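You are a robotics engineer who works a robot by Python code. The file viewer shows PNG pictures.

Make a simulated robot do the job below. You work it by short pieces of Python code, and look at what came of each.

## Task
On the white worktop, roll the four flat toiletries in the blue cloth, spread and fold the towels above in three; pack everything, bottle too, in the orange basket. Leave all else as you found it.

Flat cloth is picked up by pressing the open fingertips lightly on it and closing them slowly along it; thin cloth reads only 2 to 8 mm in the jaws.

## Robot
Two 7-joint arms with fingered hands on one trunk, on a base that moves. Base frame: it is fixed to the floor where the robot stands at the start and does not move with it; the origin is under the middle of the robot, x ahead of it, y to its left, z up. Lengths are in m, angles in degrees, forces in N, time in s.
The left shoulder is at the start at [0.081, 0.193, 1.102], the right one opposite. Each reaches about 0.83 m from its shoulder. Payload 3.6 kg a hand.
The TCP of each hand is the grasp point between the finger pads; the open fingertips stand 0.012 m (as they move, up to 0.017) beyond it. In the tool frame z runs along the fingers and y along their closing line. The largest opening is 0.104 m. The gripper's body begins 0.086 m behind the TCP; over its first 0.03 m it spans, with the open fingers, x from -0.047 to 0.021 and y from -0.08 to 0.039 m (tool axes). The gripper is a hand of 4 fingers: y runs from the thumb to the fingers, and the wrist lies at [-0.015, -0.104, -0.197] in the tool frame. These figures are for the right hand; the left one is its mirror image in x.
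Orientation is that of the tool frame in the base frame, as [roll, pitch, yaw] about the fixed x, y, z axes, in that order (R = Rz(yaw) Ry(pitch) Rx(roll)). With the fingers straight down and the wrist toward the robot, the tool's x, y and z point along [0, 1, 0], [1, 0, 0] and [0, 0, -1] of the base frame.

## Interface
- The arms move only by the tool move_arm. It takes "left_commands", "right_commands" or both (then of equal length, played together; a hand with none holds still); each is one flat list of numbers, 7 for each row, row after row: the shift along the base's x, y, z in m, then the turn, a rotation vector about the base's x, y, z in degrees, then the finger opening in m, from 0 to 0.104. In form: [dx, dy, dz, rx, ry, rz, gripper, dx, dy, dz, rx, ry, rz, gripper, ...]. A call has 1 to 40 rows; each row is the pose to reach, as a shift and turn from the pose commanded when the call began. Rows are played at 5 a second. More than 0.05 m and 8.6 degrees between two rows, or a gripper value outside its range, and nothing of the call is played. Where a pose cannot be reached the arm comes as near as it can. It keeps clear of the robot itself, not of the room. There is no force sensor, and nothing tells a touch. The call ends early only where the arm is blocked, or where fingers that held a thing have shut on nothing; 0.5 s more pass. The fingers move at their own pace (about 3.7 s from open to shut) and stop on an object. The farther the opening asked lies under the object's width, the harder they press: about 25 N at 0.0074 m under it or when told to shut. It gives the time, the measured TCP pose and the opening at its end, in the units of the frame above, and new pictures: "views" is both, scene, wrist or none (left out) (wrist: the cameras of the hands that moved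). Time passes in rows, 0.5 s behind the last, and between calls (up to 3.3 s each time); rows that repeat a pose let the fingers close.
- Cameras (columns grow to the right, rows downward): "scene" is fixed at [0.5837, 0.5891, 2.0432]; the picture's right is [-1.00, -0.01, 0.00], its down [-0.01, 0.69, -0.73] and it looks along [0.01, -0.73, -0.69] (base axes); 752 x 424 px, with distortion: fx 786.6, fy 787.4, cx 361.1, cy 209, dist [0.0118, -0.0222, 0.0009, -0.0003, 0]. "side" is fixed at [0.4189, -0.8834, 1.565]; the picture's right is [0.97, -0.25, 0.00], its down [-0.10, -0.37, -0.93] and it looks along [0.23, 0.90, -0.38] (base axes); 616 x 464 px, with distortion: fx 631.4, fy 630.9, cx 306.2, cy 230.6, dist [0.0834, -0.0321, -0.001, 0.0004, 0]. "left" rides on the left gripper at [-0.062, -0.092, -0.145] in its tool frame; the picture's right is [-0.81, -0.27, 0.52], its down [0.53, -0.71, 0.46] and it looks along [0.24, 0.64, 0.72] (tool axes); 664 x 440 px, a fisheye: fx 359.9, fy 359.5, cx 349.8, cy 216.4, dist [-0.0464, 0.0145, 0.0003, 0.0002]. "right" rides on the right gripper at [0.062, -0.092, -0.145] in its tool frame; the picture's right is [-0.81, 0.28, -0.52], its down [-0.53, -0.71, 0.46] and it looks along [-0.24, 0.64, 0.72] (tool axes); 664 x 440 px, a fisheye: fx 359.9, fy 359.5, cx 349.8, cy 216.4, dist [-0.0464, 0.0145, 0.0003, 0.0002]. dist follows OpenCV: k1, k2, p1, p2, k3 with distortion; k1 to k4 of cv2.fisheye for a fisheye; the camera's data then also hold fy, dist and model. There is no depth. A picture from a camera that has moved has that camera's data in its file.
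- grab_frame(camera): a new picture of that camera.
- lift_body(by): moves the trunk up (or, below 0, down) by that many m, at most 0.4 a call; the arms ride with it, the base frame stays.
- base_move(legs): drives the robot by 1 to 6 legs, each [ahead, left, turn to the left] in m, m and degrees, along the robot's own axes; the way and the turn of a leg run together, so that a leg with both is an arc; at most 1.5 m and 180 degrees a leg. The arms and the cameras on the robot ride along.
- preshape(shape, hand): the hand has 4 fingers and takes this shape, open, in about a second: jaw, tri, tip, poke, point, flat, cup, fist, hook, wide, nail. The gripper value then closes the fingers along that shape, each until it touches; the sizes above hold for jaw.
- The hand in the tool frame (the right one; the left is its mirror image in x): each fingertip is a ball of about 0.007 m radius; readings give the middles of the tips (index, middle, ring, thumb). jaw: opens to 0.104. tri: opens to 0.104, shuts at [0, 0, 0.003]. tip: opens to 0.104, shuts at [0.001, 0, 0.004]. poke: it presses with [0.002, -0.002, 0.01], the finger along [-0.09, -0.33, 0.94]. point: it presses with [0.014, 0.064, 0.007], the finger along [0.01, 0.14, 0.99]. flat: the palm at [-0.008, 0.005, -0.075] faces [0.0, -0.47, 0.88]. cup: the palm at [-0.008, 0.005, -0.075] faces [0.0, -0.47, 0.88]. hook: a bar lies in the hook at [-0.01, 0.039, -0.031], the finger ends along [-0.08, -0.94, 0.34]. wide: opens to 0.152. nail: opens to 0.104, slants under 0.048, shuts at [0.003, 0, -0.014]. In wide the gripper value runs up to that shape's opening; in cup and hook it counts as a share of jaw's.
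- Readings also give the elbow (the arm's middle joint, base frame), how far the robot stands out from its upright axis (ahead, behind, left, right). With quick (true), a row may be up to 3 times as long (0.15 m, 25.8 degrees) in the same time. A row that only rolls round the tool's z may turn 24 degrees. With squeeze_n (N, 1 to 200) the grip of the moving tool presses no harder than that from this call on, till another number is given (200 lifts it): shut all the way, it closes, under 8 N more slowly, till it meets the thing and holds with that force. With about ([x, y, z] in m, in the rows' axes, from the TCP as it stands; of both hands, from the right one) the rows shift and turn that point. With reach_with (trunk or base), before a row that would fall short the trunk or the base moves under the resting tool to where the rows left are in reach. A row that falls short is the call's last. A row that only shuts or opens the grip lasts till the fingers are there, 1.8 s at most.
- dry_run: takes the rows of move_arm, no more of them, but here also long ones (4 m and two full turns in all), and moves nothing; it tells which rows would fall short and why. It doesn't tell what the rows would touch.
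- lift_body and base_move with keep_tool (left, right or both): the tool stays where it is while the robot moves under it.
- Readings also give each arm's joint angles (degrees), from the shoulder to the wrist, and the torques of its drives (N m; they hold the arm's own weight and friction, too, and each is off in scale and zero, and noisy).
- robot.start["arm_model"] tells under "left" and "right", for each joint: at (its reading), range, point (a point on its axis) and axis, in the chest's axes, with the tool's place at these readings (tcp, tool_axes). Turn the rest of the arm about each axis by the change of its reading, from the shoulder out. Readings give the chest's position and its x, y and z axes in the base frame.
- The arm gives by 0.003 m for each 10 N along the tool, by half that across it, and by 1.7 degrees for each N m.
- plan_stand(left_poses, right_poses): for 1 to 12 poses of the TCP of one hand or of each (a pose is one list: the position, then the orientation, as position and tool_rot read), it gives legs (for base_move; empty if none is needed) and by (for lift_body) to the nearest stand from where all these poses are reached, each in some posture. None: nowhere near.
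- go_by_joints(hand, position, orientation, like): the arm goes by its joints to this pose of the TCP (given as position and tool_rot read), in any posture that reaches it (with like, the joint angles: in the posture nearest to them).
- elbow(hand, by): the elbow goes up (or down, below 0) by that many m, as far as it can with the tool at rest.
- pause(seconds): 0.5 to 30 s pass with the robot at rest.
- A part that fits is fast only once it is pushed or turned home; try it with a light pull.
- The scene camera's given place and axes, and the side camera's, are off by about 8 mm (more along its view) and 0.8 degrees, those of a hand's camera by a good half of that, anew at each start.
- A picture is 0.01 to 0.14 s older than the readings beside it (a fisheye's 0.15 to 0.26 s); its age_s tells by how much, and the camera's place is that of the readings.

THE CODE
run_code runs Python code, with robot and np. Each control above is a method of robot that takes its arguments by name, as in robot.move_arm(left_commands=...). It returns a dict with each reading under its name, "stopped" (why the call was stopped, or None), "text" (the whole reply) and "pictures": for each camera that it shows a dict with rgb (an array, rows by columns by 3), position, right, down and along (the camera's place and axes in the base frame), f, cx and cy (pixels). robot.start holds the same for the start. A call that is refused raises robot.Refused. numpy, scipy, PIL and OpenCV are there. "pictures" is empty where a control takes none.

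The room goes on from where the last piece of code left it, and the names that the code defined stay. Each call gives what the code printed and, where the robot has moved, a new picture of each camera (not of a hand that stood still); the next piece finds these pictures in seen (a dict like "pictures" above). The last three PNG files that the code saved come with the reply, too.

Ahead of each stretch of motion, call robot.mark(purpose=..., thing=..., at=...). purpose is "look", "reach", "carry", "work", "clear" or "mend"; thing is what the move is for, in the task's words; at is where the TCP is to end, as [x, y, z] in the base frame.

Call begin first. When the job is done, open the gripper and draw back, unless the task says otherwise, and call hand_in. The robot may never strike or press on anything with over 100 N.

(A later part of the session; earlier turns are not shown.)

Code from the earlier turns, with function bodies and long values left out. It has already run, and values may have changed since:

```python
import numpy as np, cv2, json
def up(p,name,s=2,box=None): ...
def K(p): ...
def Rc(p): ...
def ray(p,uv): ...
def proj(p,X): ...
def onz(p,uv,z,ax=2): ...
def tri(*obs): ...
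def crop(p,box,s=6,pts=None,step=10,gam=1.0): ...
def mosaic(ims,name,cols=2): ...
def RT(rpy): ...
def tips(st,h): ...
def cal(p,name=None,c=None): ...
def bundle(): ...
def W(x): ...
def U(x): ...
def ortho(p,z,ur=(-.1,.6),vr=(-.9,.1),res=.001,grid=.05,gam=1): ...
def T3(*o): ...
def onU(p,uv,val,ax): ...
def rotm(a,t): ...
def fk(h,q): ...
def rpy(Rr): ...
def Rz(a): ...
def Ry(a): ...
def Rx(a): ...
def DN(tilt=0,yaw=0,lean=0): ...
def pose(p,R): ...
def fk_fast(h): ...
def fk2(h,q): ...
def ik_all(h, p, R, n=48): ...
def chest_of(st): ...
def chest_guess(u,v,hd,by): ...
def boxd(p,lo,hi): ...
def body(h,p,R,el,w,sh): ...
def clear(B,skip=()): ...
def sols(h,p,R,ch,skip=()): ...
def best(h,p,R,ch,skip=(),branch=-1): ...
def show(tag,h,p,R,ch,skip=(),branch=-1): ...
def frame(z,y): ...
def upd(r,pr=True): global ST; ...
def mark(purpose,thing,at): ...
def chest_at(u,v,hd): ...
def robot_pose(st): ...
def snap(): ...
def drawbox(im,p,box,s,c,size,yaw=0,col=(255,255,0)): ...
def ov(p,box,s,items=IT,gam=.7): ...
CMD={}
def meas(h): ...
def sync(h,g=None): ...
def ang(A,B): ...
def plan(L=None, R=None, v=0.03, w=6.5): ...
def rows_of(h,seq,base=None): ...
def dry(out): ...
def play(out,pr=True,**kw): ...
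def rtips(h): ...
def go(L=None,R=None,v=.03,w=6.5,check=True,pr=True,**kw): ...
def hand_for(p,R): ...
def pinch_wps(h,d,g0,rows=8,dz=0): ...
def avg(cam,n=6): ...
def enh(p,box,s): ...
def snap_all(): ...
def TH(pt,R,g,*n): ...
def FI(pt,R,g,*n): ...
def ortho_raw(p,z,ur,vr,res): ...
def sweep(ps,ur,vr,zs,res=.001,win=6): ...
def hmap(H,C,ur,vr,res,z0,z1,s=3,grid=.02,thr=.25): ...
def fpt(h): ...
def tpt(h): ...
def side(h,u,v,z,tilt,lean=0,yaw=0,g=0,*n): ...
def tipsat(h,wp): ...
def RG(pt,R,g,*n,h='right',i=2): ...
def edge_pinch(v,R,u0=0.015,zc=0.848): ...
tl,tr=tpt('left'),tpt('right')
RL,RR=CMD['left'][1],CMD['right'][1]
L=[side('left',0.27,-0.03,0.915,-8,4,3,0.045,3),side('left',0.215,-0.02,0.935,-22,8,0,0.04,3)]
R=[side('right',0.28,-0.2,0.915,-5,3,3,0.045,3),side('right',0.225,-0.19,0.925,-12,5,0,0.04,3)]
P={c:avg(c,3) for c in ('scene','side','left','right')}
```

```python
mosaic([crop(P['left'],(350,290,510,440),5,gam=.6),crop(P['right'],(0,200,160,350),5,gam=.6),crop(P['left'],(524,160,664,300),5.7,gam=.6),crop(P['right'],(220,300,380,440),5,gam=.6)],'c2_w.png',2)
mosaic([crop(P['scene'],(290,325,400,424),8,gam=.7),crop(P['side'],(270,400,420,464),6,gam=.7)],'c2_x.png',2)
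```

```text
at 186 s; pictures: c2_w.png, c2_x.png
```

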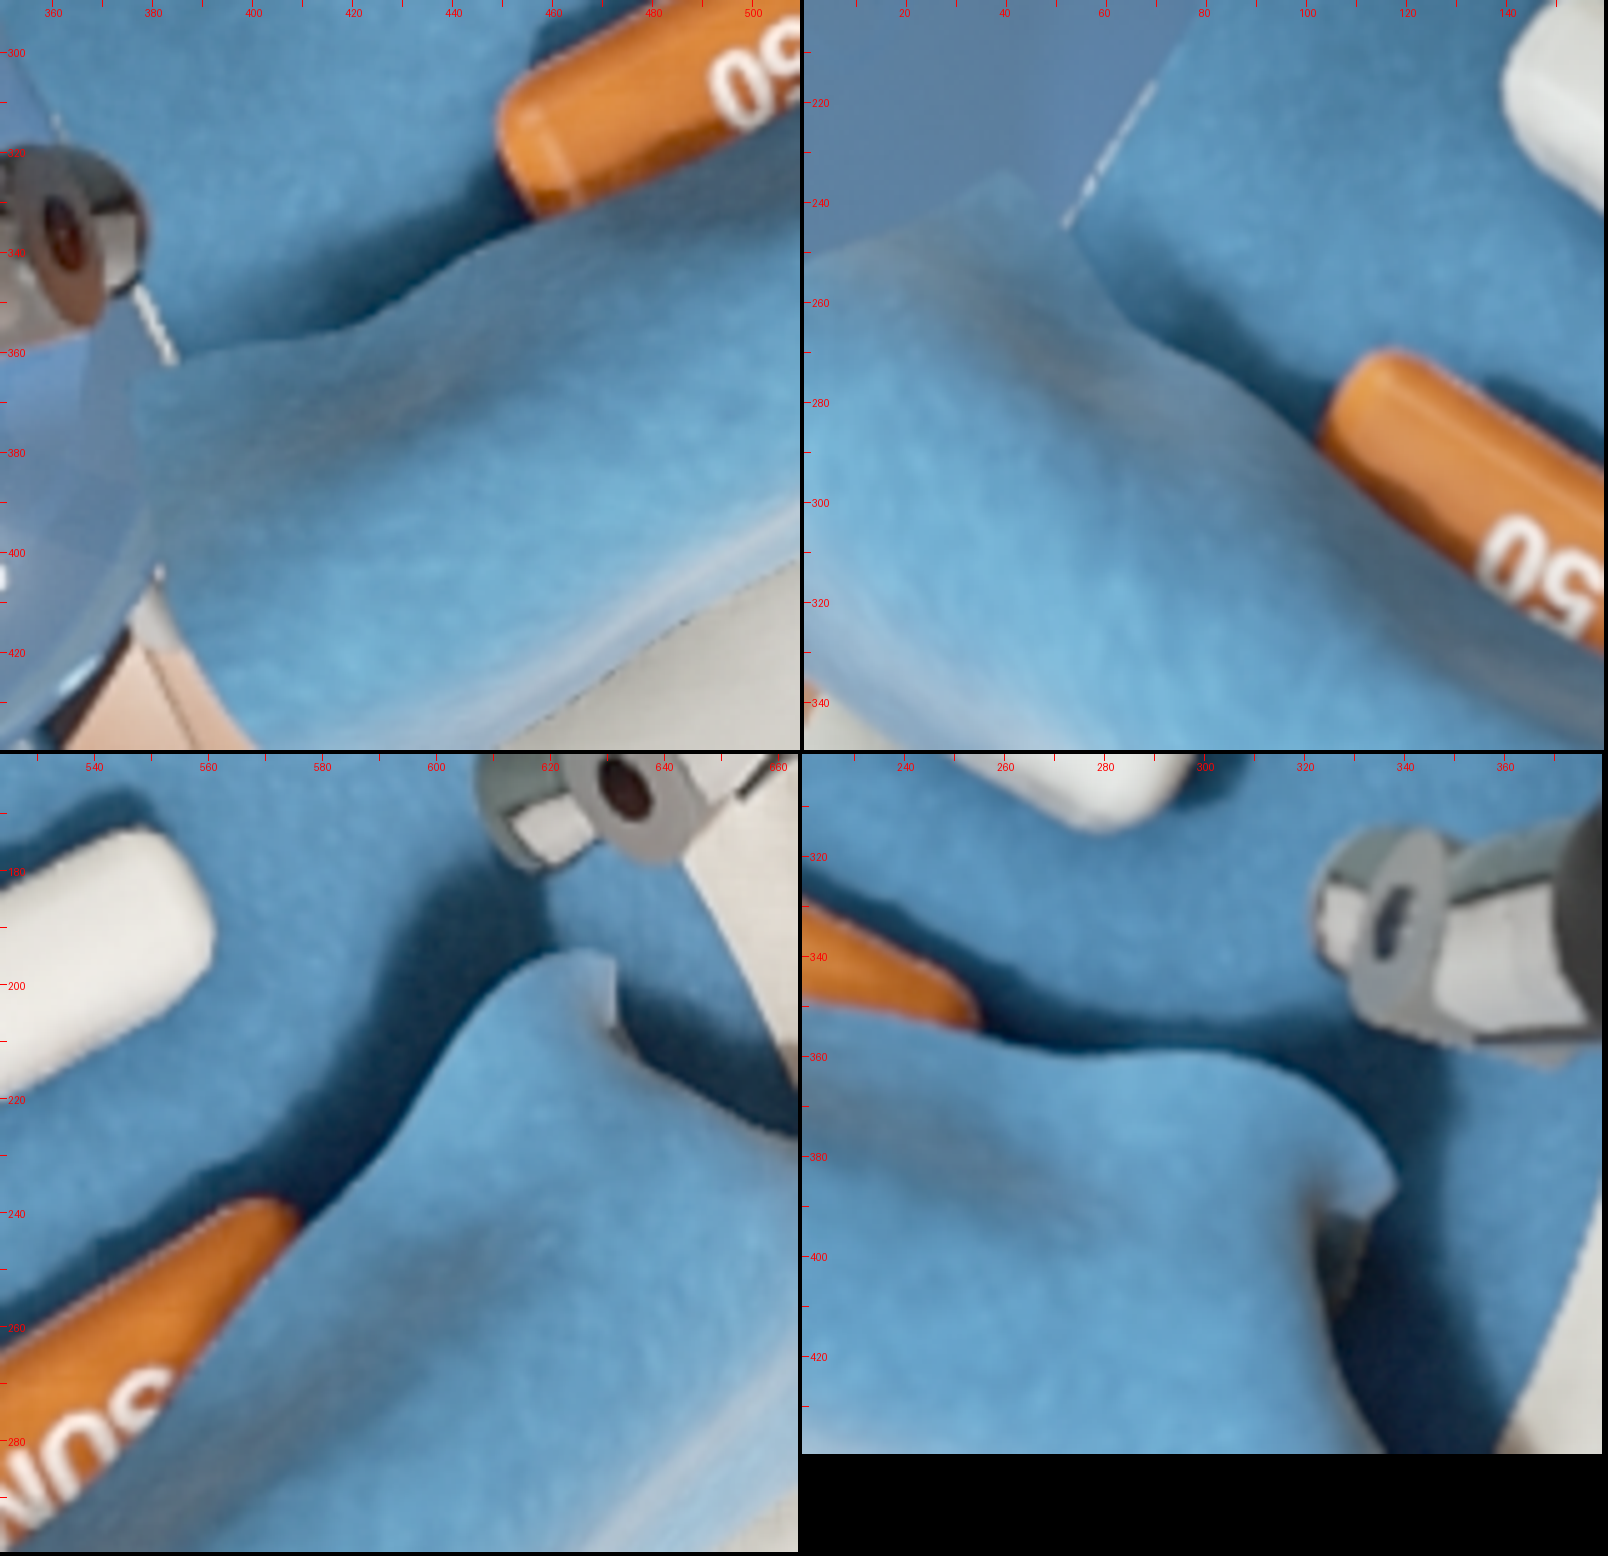

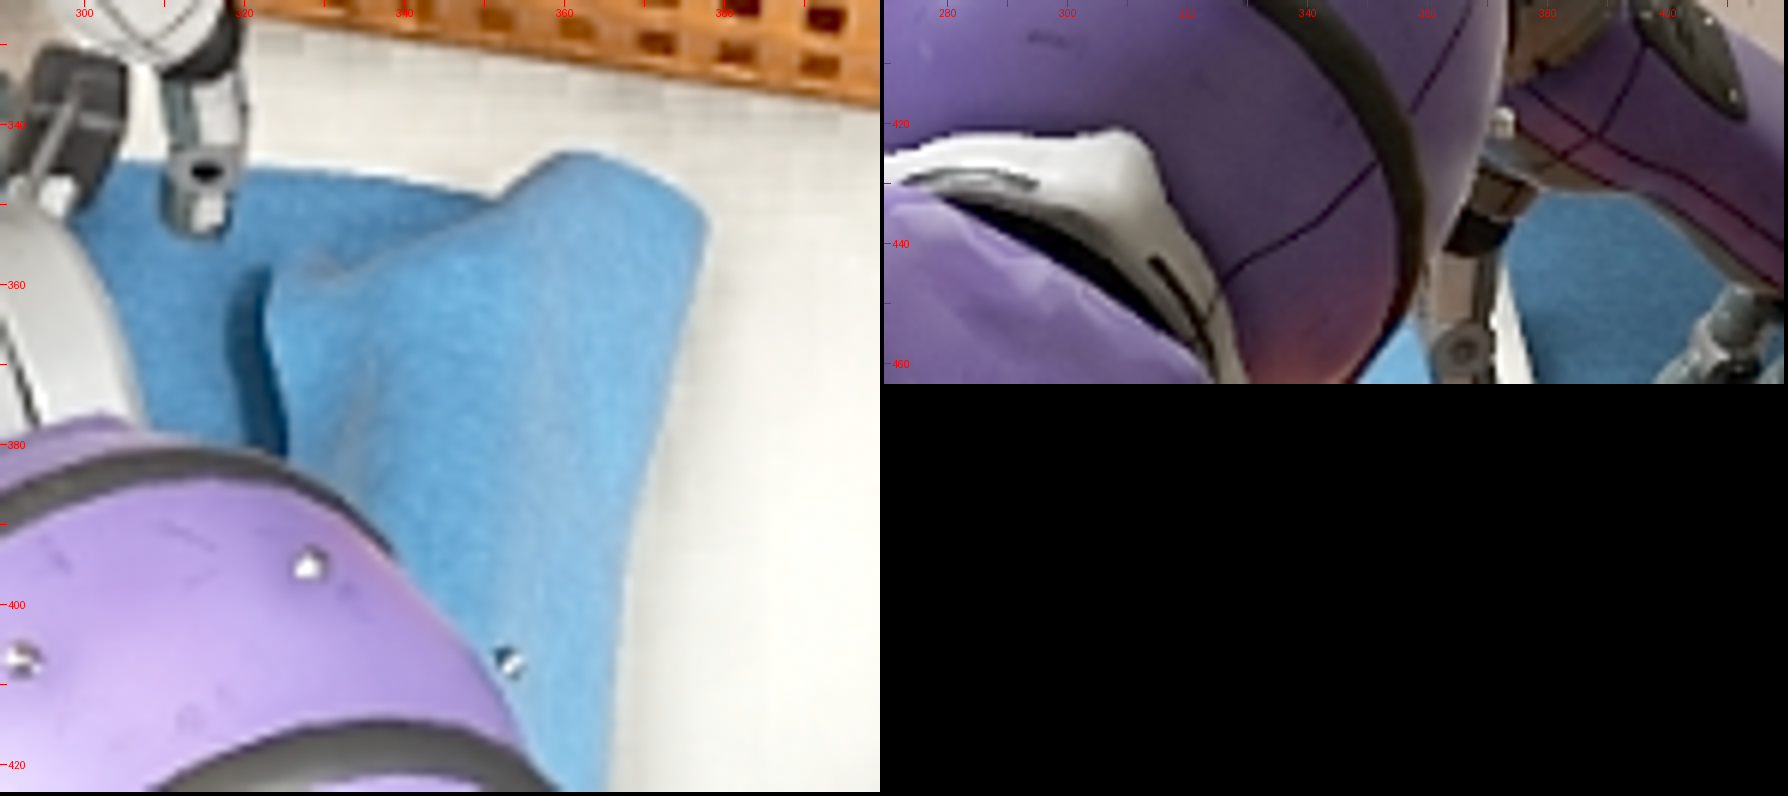

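```python
cl,cr,cs=cal(P['left']),cal(P['right']),cal(P['scene'])
print(T3((cl,(631,196)),(cr,(339,386))),T3((cl,(376,365)),(cr,(40,234))),T3((cl,(631,196)),(cs,(324,358))))
def curve_match(ca,pa,cb,pb):
    pb=np.array(pb,float); t=np.linspace(0,len(pb)-1,300); B=np.c_[np.interp(t,range(len(pb)),pb[:,0]),np.interp(t,range(len(pb)),pb[:,1])]
    for a in pa:
        zs=np.arange(.84,.92,.0005); pts=np.array([onU(ca,a,z,2) for z in zs]); q=proj(cb,W(pts))
        d=np.linalg.norm(q[:,None]-B[None],axis=2).min(1); i=d.argmin(); ok=zs[d<d[i]+1]
        print(a,pts[i].round(4),round(d[i],2),'z range',ok.min().round(3),ok.max().round(3))
curve_match(cl,[(400,359),(420,354.5),(440,341),(455,334),(577,242),(592,225),(605,204),(615,196)],cr,[(40,234),(52,247),(64,264),(82,274),(103,290),(135,312),(220,350),(255,355),(275,360),(298,359),(320,365),(333,376),(339,386)])
curve_match(cl,[(592,225),(605,204),(615,196)],cs,[(324,358),(323,364),(324,371),(326,380)])
IT={'sun':((0.164,-0.117,0.853),(0.03,0.105,0.022),1),'tube':((0.220,-0.118,0.8555),(0.021,0.118,0.027),-2)}
mosaic([ov(P['left'],(380,150,620,360),3.5,IT),ov(P['right'],(80,180,320,390),3.5,IT)],'c2_y.png',2)
```

```text
(array([ 0.179 , -0.2249,  0.8685]), array([0.0002, 0.0002])) (array([0.164 , 0.0005, 0.8611]), array([0.0007, 0.0007])) (array([ 0.1813, -0.1905,  0.9144]), array([0.003, 0.003]))
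(400, 359) [ 0.1619 -0.0171  0.862 ] 0.89 z range 0.84 0.882
(420, 354.5) [ 0.1583 -0.0302  0.857 ] 0.12 z range 0.852 0.863
(440, 341) [ 0.1599 -0.0462  0.847 ] 0.08 z range 0.84 0.857
(455, 334) [ 0.1599 -0.0581  0.8495] 0.03 z range 0.84 0.858
(577, 242) [ 0.1741 -0.1663  0.862 ] 0.4 z range 0.858 0.868
(592, 225) [ 0.1785 -0.1817  0.867 ] 0.22 z range 0.863 0.87
(605, 204) [ 0.1858 -0.2007  0.8665] 0.13 z range 0.861 0.871
(615, 196) [ 0.1861 -0.2285  0.8405] 0.78 z range 0.84 0.882
(592, 225) [ 0.1788 -0.1785  0.8735] 0.03 z range 0.86 0.886
(605, 204) [ 0.1858 -0.197   0.873 ] 0.02 z range 0.861 0.884
(615, 196) [ 0.1865 -0.203   0.882 ] 0.03 z range 0.872 0.891
at 186 s; pictures: c2_y.png
```

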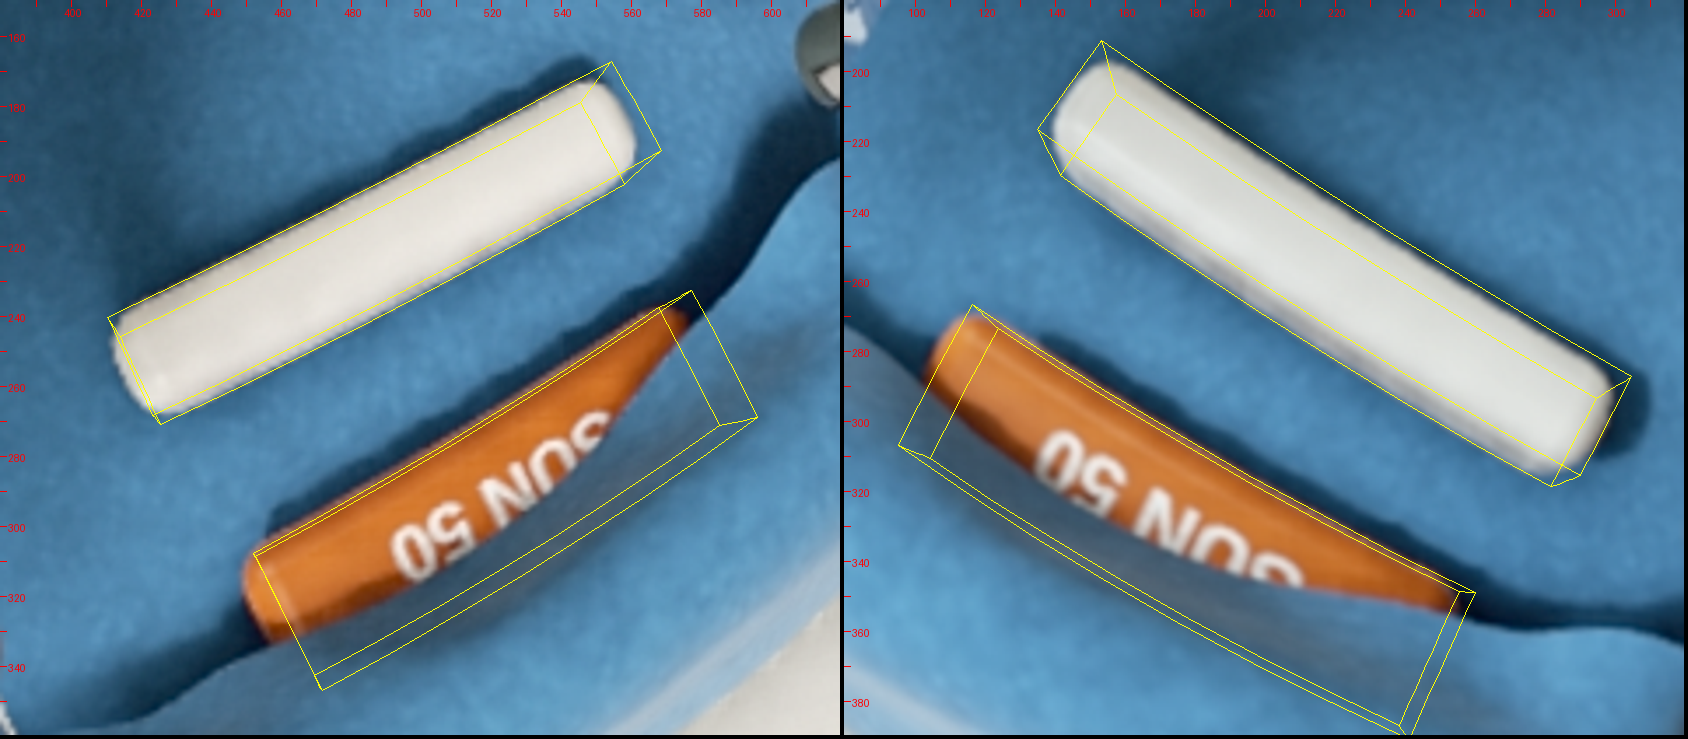

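```python
Rq=DN(-26,0,4)
R=[RG((0.252,-0.132,0.90),Rq,0.10,9,i=1),RG((0.243,-0.120,0.8515),Rq,0.104,3,i=1),RG((0.2085,-0.120,0.8515),Rq,0.104,7,i=1),RG((0.216,-0.120,0.858),Rq,0.104,2,i=1)]
L=[side('left',0.2,0.045,0.925,-26,10,0,0.08,9)]
for w in R: print(tipsat('right',w).round(3).tolist())
mark('mend','toothpaste',R[2][0])
r=go(L,R); print(rtips('right'))
```

```text
[[0.253, -0.115, 0.902], [0.252, -0.132, 0.9], [0.254, -0.149, 0.903], [0.15, -0.121, 0.952]]
[[0.244, -0.103, 0.853], [0.243, -0.12, 0.852], [0.245, -0.137, 0.854], [0.137, -0.109, 0.906]]
[[0.209, -0.103, 0.853], [0.208, -0.12, 0.852], [0.211, -0.137, 0.854], [0.103, -0.109, 0.906]]
[[0.217, -0.103, 0.86], [0.216, -0.12, 0.858], [0.218, -0.137, 0.861], [0.11, -0.109, 0.912]]
left joints allow a turn about the tool's z of : [90.0, -120.0]
right joints allow a turn about the tool's z of : [70.0, -100.0]
left [0.2004 0.0446 0.9248] z [-0.43 -0.17 -0.89] y [ 0.9   0.   -0.44] open 0.0818 q [96, 53, -95, 93, 80, -63, 47] el [-0.04  0.26  1.21]
right [ 0.1655 -0.11    0.8887] z [-0.44  0.07 -0.89] y [ 0.9  -0.   -0.44] open 0.1012 q [80, 12, -79, 84, 53, -85, 71] el [ 0.03 -0.4   1.12]
[[ 0.2177 -0.1038  0.8604]
 [ 0.2161 -0.1204  0.8585]
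 [ 0.2178 -0.1384  0.8591]
 [ 0.1117 -0.1097  0.9134]]
at 191 s; pictures: scene, right, left, side
```

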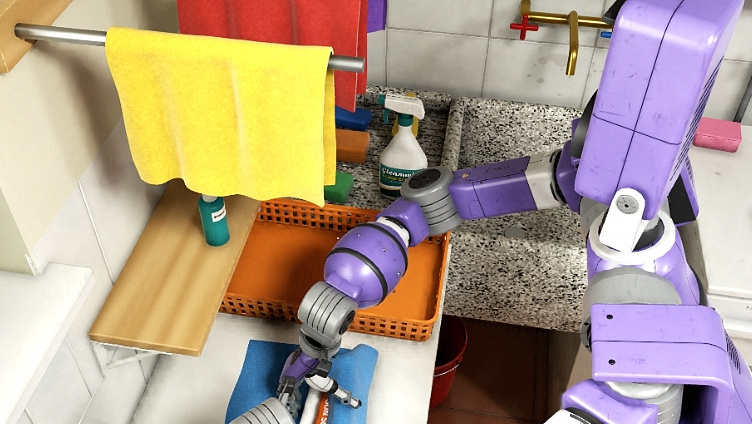

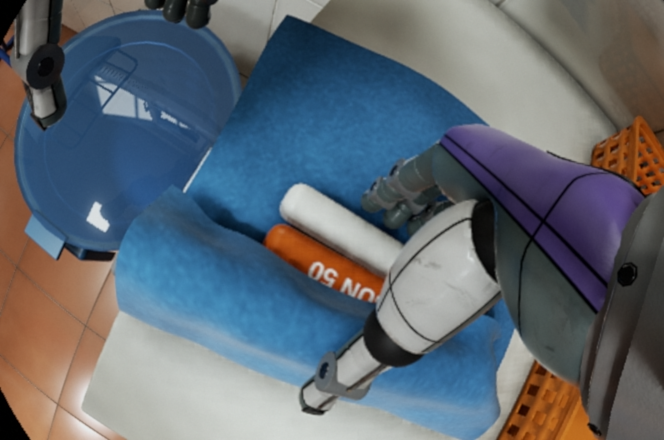

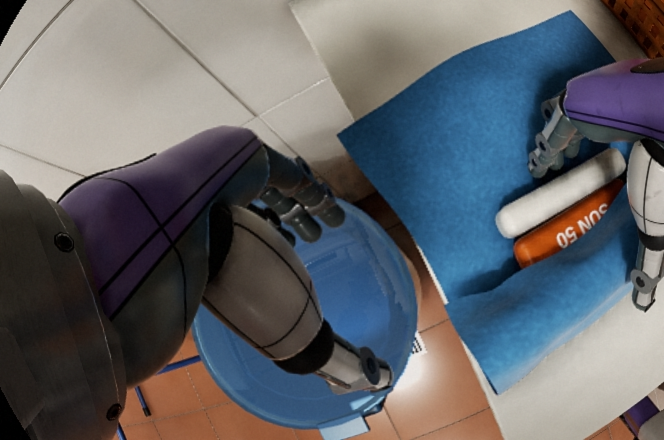

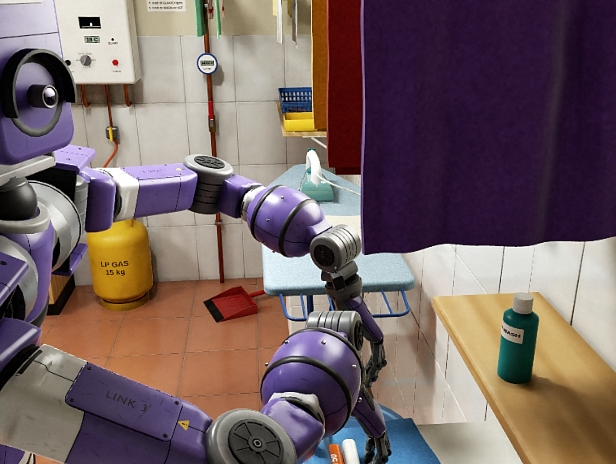

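```python
Rl=DN(-27,0,-5); Rr=DN(-27,0,10)
def LG(pt,R,g,*n,i=1): return RG(pt,R,g,*n,h='left',i=i)
L=[LG((0.215,0.01,0.885),Rl,0.09,4),LG((0.185,-0.03,0.858),Rl,0.09,3),LG((0.172,-0.031,0.8505),Rl,0.09,2),LG((0.153,-0.031,0.8505),Rl,0.09,4)]
R=[RG((0.222,-0.175,0.864),Rr,0.10,4,i=1),RG((0.21,-0.207,0.856),Rr,0.095,3,i=1),RG((0.195,-0.207,0.8515),Rr,0.095,2,i=1),RG((0.17,-0.207,0.8515),Rr,0.095,4,i=1)]
print(tipsat('left',L[-1]).round(3).tolist(),tipsat('right',R[-1]).round(3).tolist())
mark('mend','blue cloth',L[-1][0])
r=go(L,R); print(rtips('left'),rtips('right'))
P={c:avg(c,3) for c in ('left','right')}
mosaic([crop(P['left'],(270,120,430,340),4,gam=.6),crop(P['right'],(60,90,260,270),4.5,gam=.6),crop(P['left'],(470,40,664,220),4.5,gam=.6),crop(P['right'],(290,140,470,360),4,gam=.6)],'c2_z.png',2)
```

```text
[[0.154, -0.048, 0.852], [0.153, -0.031, 0.85], [0.155, -0.014, 0.853], [0.061, -0.042, 0.9]] [[0.172, -0.19, 0.855], [0.17, -0.207, 0.852], [0.172, -0.225, 0.852], [0.074, -0.196, 0.904]]
left joints allow a turn about the tool's z of : [160.0, -140.0]
right joints allow a turn about the tool's z of : [120.0, -140.0]
left [ 0.1096 -0.0415  0.8784] z [-0.45 -0.08 -0.89] y [ 0.89  0.   -0.45] open 0.0908 q [94, 47, -102, 112, 63, -66, 75] el [-0.02  0.23  1.19]
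right [ 0.1248 -0.1976  0.8817] z [-0.45  0.17 -0.88] y [ 0.89  0.   -0.45] open 0.0928 q [73, 32, -75, 104, 54, -81, 73] el [-0.02 -0.5   1.1 ]
[[ 0.1546 -0.0472  0.8522]
 [ 0.1535 -0.0308  0.8508]
 [ 0.1559 -0.014   0.8523]
 [ 0.0605 -0.0409  0.8999]] [[ 0.1713 -0.1907  0.8546]
 [ 0.1711 -0.2071  0.8512]
 [ 0.171  -0.2238  0.8516]
 [ 0.0735 -0.1972  0.9047]]
left 2.2988237039065353
right 2.2840532584884996
at 194 s; pictures: scene, right, left, side, c2_z.png
```

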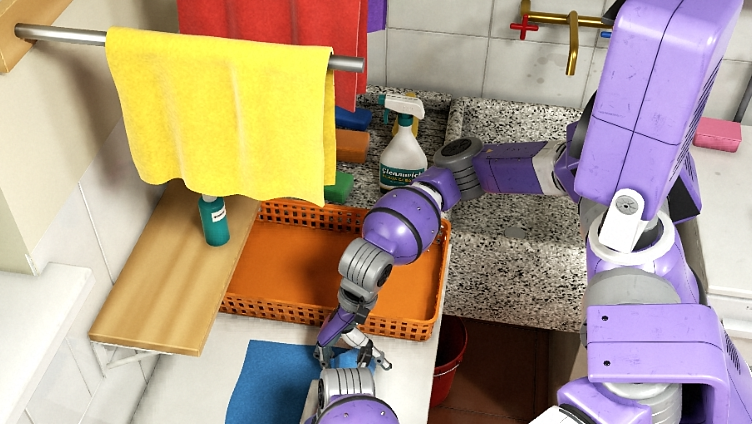

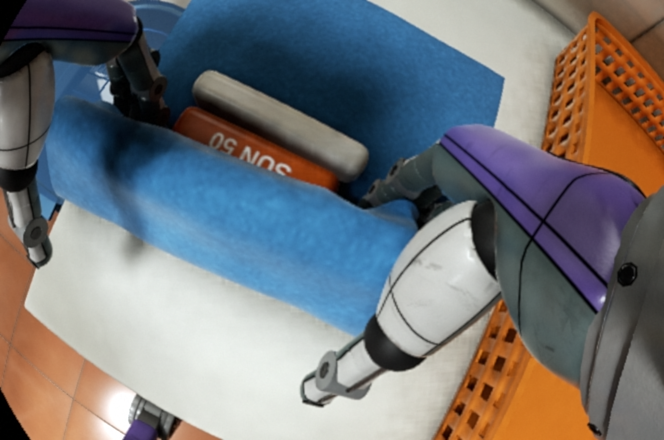

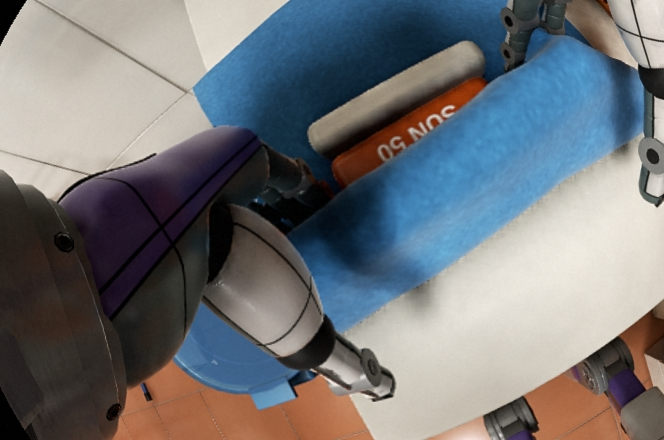

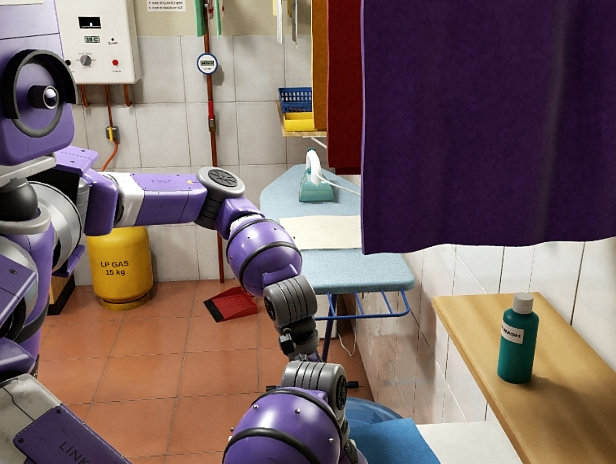

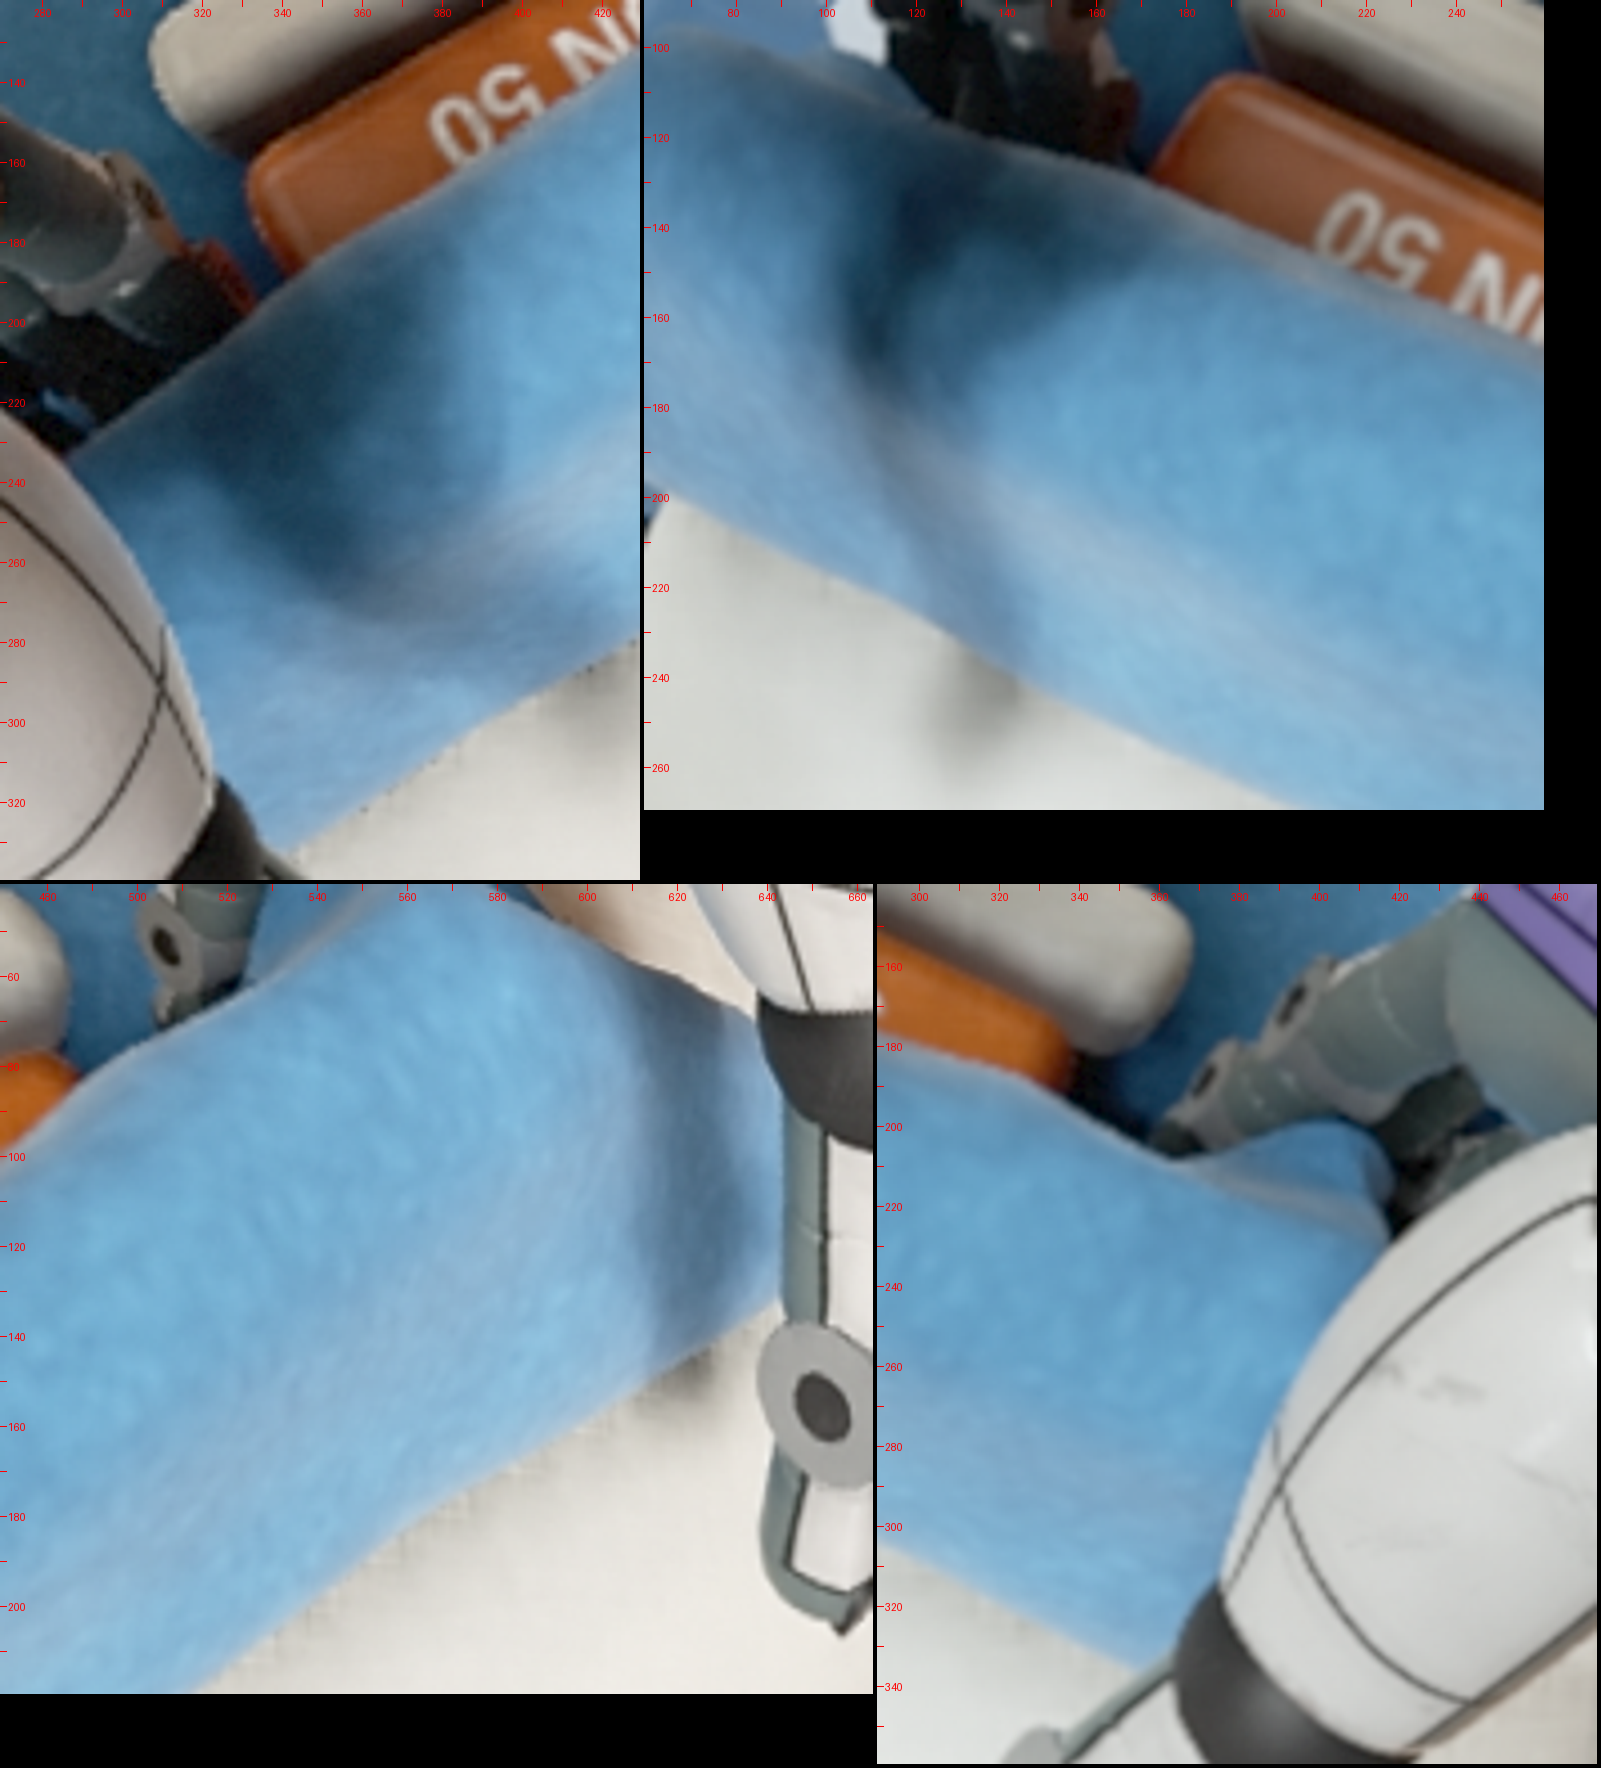

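```python
L=[LG((0.155,-0.031,0.868),Rl,0.072,4),LG((0.161,-0.031,0.884),Rl,0.04,6)]
R=[RG((0.168,-0.207,0.868),Rr,0.075,4,i=1),RG((0.171,-0.207,0.883),Rr,0.042,6,i=1)]
mark('mend','blue cloth',L[-1][0])
r=go(L,R); print(rtips('left'),rtips('right'))
P={c:avg(c,3) for c in ('left','right')}
mosaic([crop(P['left'],(270,170,450,360),4.4,gam=.6),crop(P['right'],(40,100,240,290),4.4,gam=.6),crop(P['left'],(470,60,664,240),4.5,gam=.6),crop(P['right'],(290,180,470,370),4.3,gam=.6)],'c3_a.png',2)
```

```text
left joints allow a turn about the tool's z of : [140.0, -140.0]
right joints allow a turn about the tool's z of : [110.0, -130.0]
left [ 0.1397 -0.0411  0.9012] z [-0.45 -0.08 -0.89] y [ 0.89  0.   -0.45] open 0.0415 q [96, 46, -100, 107, 68, -67, 70] el [-0.01  0.23  1.2 ]
right [ 0.15   -0.1974  0.9011] z [-0.45  0.17 -0.88] y [ 0.89  0.   -0.45] open 0.04 q [76, 31, -74, 100, 57, -81, 70] el [-0.   -0.5   1.12]
[[ 0.1622 -0.0477  0.8854]
 [ 0.1618 -0.0305  0.8841]
 [ 0.1621 -0.0144  0.8864]
 [ 0.1141 -0.0413  0.9104]] [[ 0.1699 -0.1901  0.8885]
 [ 0.1735 -0.2071  0.8842]
 [ 0.1696 -0.2246  0.884 ]
 [ 0.1288 -0.1963  0.9104]]
left 2.6411646586345383
right 1.8471351314348303
at 197 s; pictures: scene, right, left, side, c3_a.png
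```

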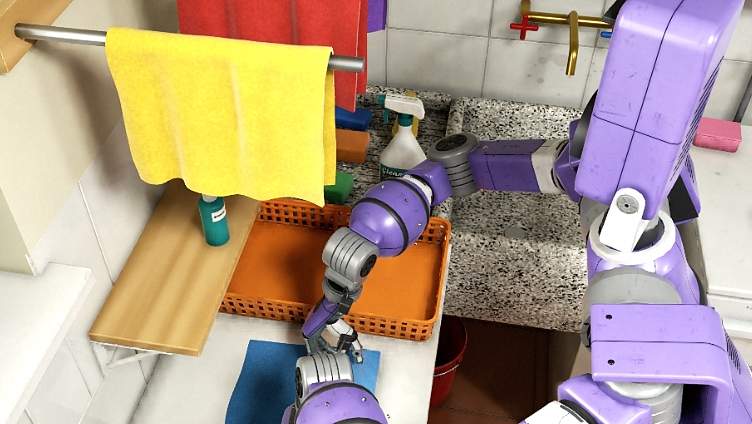

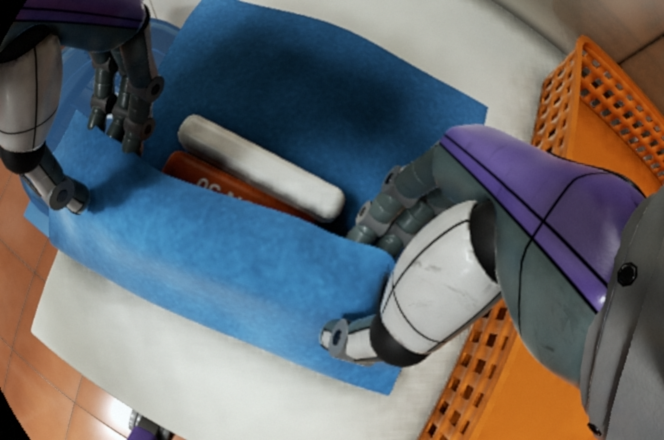

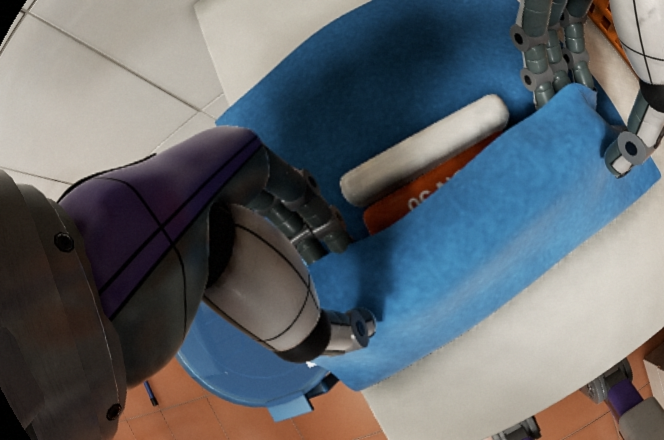

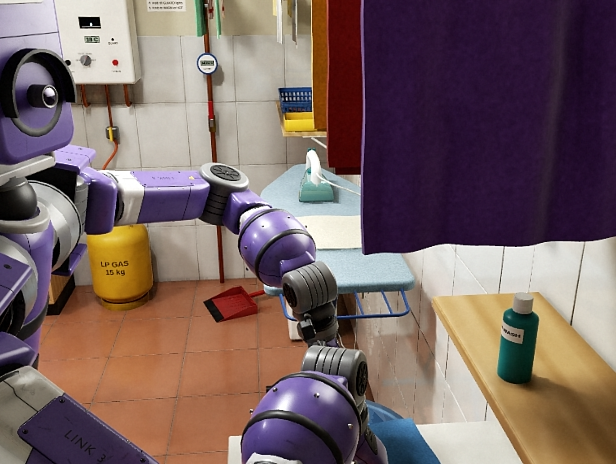

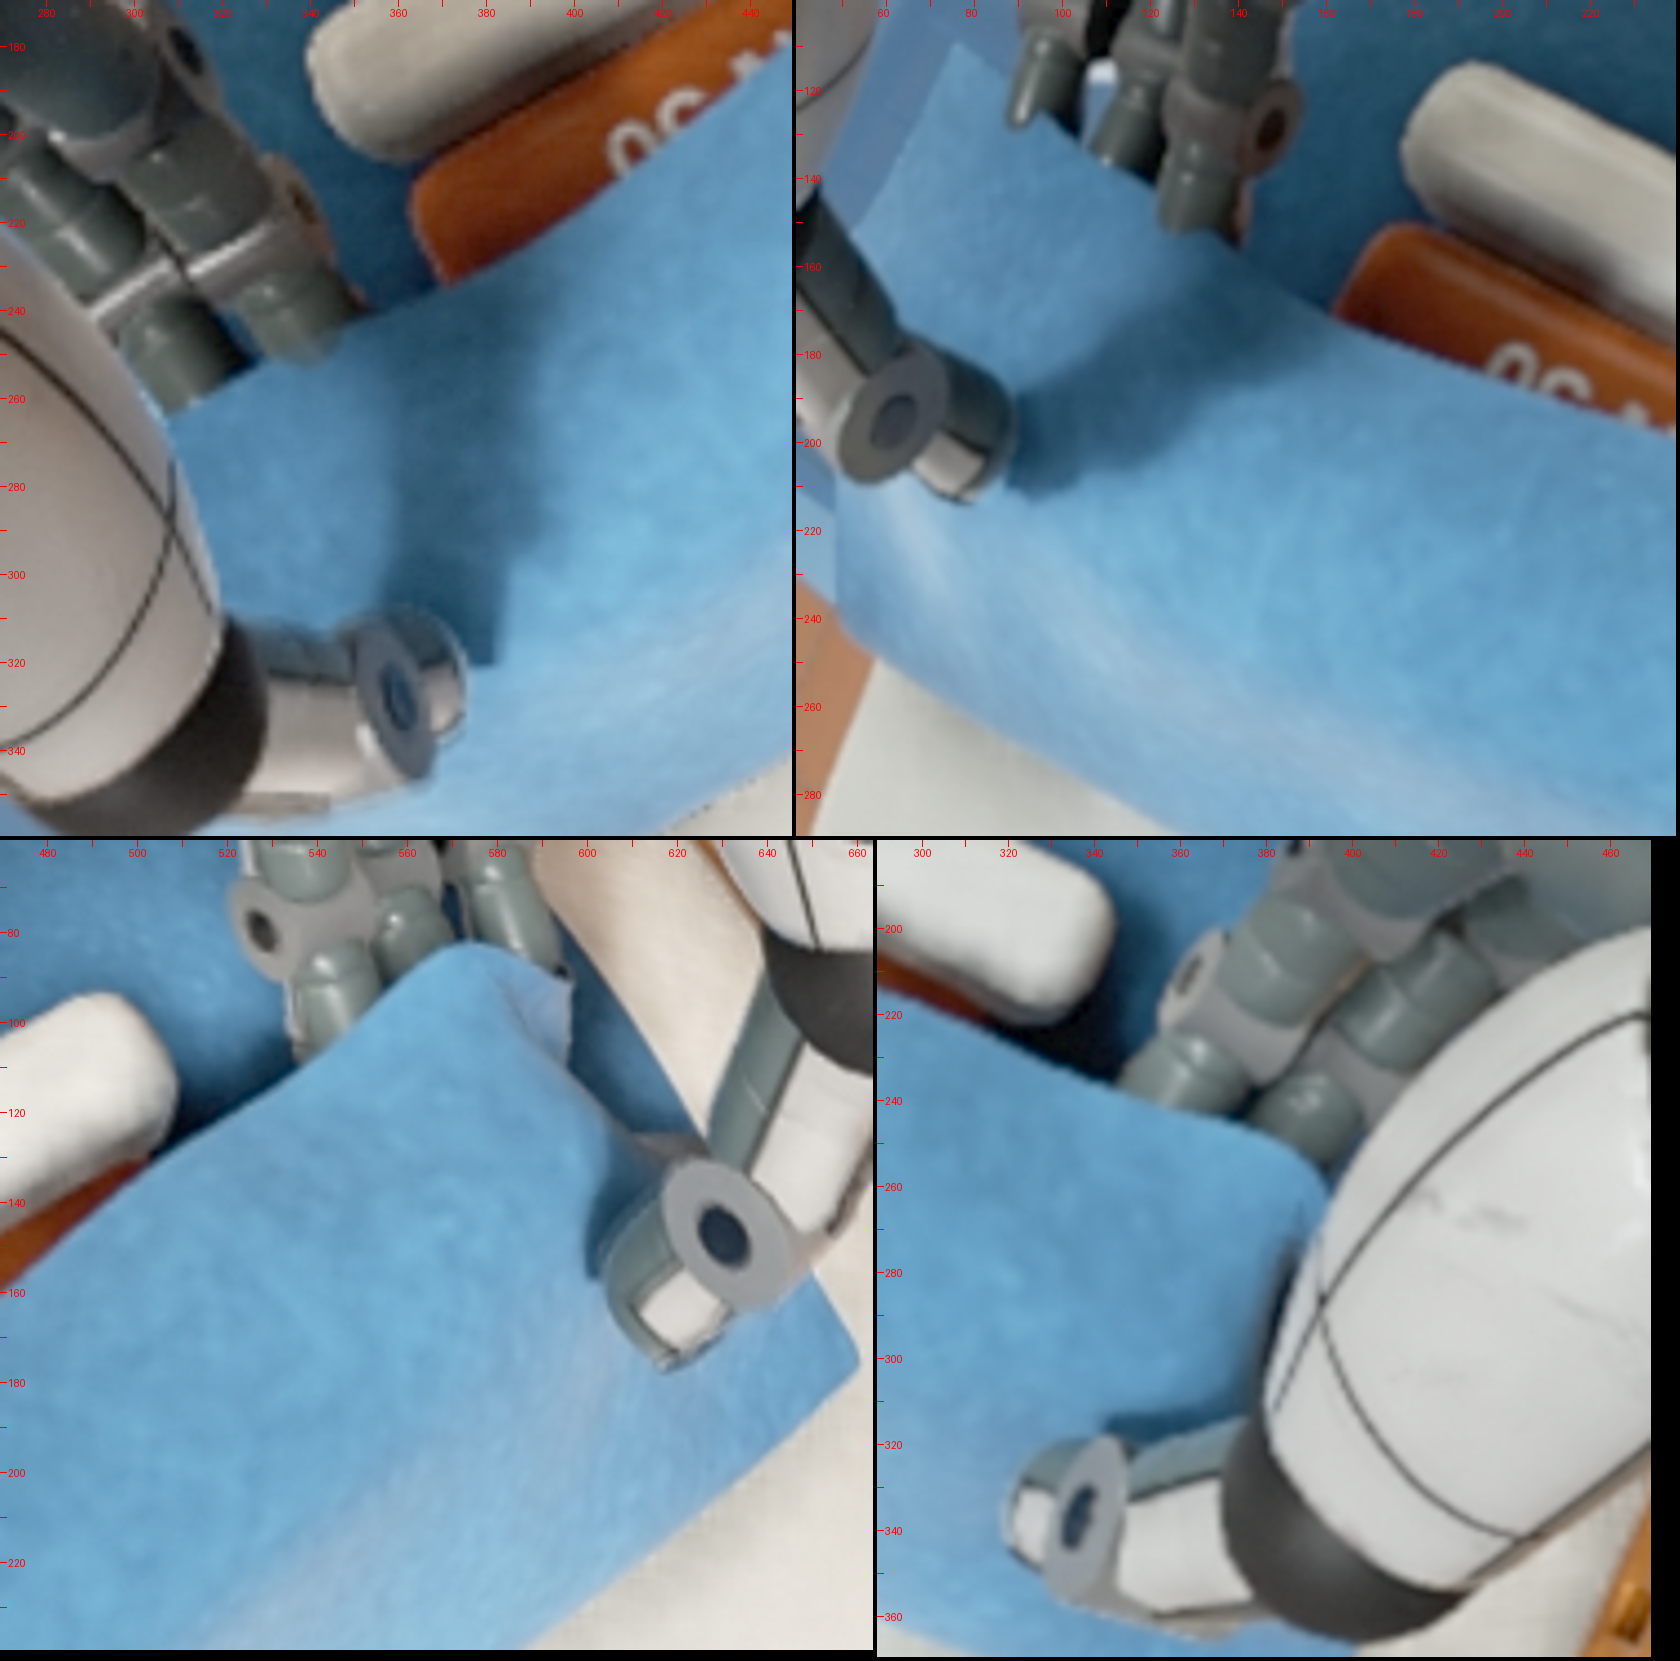

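```python
L=[LG((0.161,-0.031,0.887),Rl,0.014,5),LG((0.162,-0.031,0.889),Rl,0,2),(None,None,0,3)]
R=[RG((0.170,-0.207,0.885),Rr,0.014,5,i=1),RG((0.171,-0.207,0.887),Rr,0,2,i=1),(None,None,0,3)]
r=go(L,R,squeeze_n=20)
mark('work','blue cloth',(0.197,-0.041,0.886))
L=[((0.178,-0.041,0.897),None,0,3),((0.197,-0.041,0.886),None,0,4)]
R=[((0.184,-0.198,0.896),None,0,3),((0.203,-0.199,0.885),None,0,4)]
r=go(L,R)
P={c:avg(c,3) for c in ('left','right')}
mosaic([ortho(cal(P[c]),0.87,(0.06,.36),(-.3,.04),.0005,gam=.7) for c in ('left','right')],'c3_b.png',2)
```

```text
left joints allow a turn about the tool's z of : [120.0, -120.0]
right joints allow a turn about the tool's z of : [100.0, -110.0]
left [ 0.1589 -0.0418  0.8971] z [-0.45 -0.08 -0.89] y [ 0.89  0.   -0.45] open 0.0003 q [96, 43, -99, 102, 69, -66, 66] el [-0.    0.22  1.2 ]
right [ 0.1685 -0.197   0.8958] z [-0.45  0.17 -0.88] y [ 0.89  0.   -0.45] open 0.0 q [77, 29, -74, 95, 58, -80, 67] el [ 0.   -0.49  1.12]
left joints allow a turn about the tool's z of : [100.0, -100.0]
right joints allow a turn about the tool's z of : [80.0, -90.0]
left [ 0.1972 -0.0414  0.8861] z [-0.45 -0.08 -0.89] y [ 0.89  0.   -0.45] open 0.0 q [94, 39, -98, 90, 72, -65, 59] el [0.01 0.2  1.19]
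right [ 0.2032 -0.199   0.885 ] z [-0.45  0.18 -0.88] y [ 0.89  0.   -0.45] open 0.0 q [78, 25, -73, 84, 59, -77, 60] el [ 0.01 -0.47  1.12]
left 6.122148822562979
right 6.617796184738956
at 201 s; pictures: scene, right, left, side, c3_b.png
```

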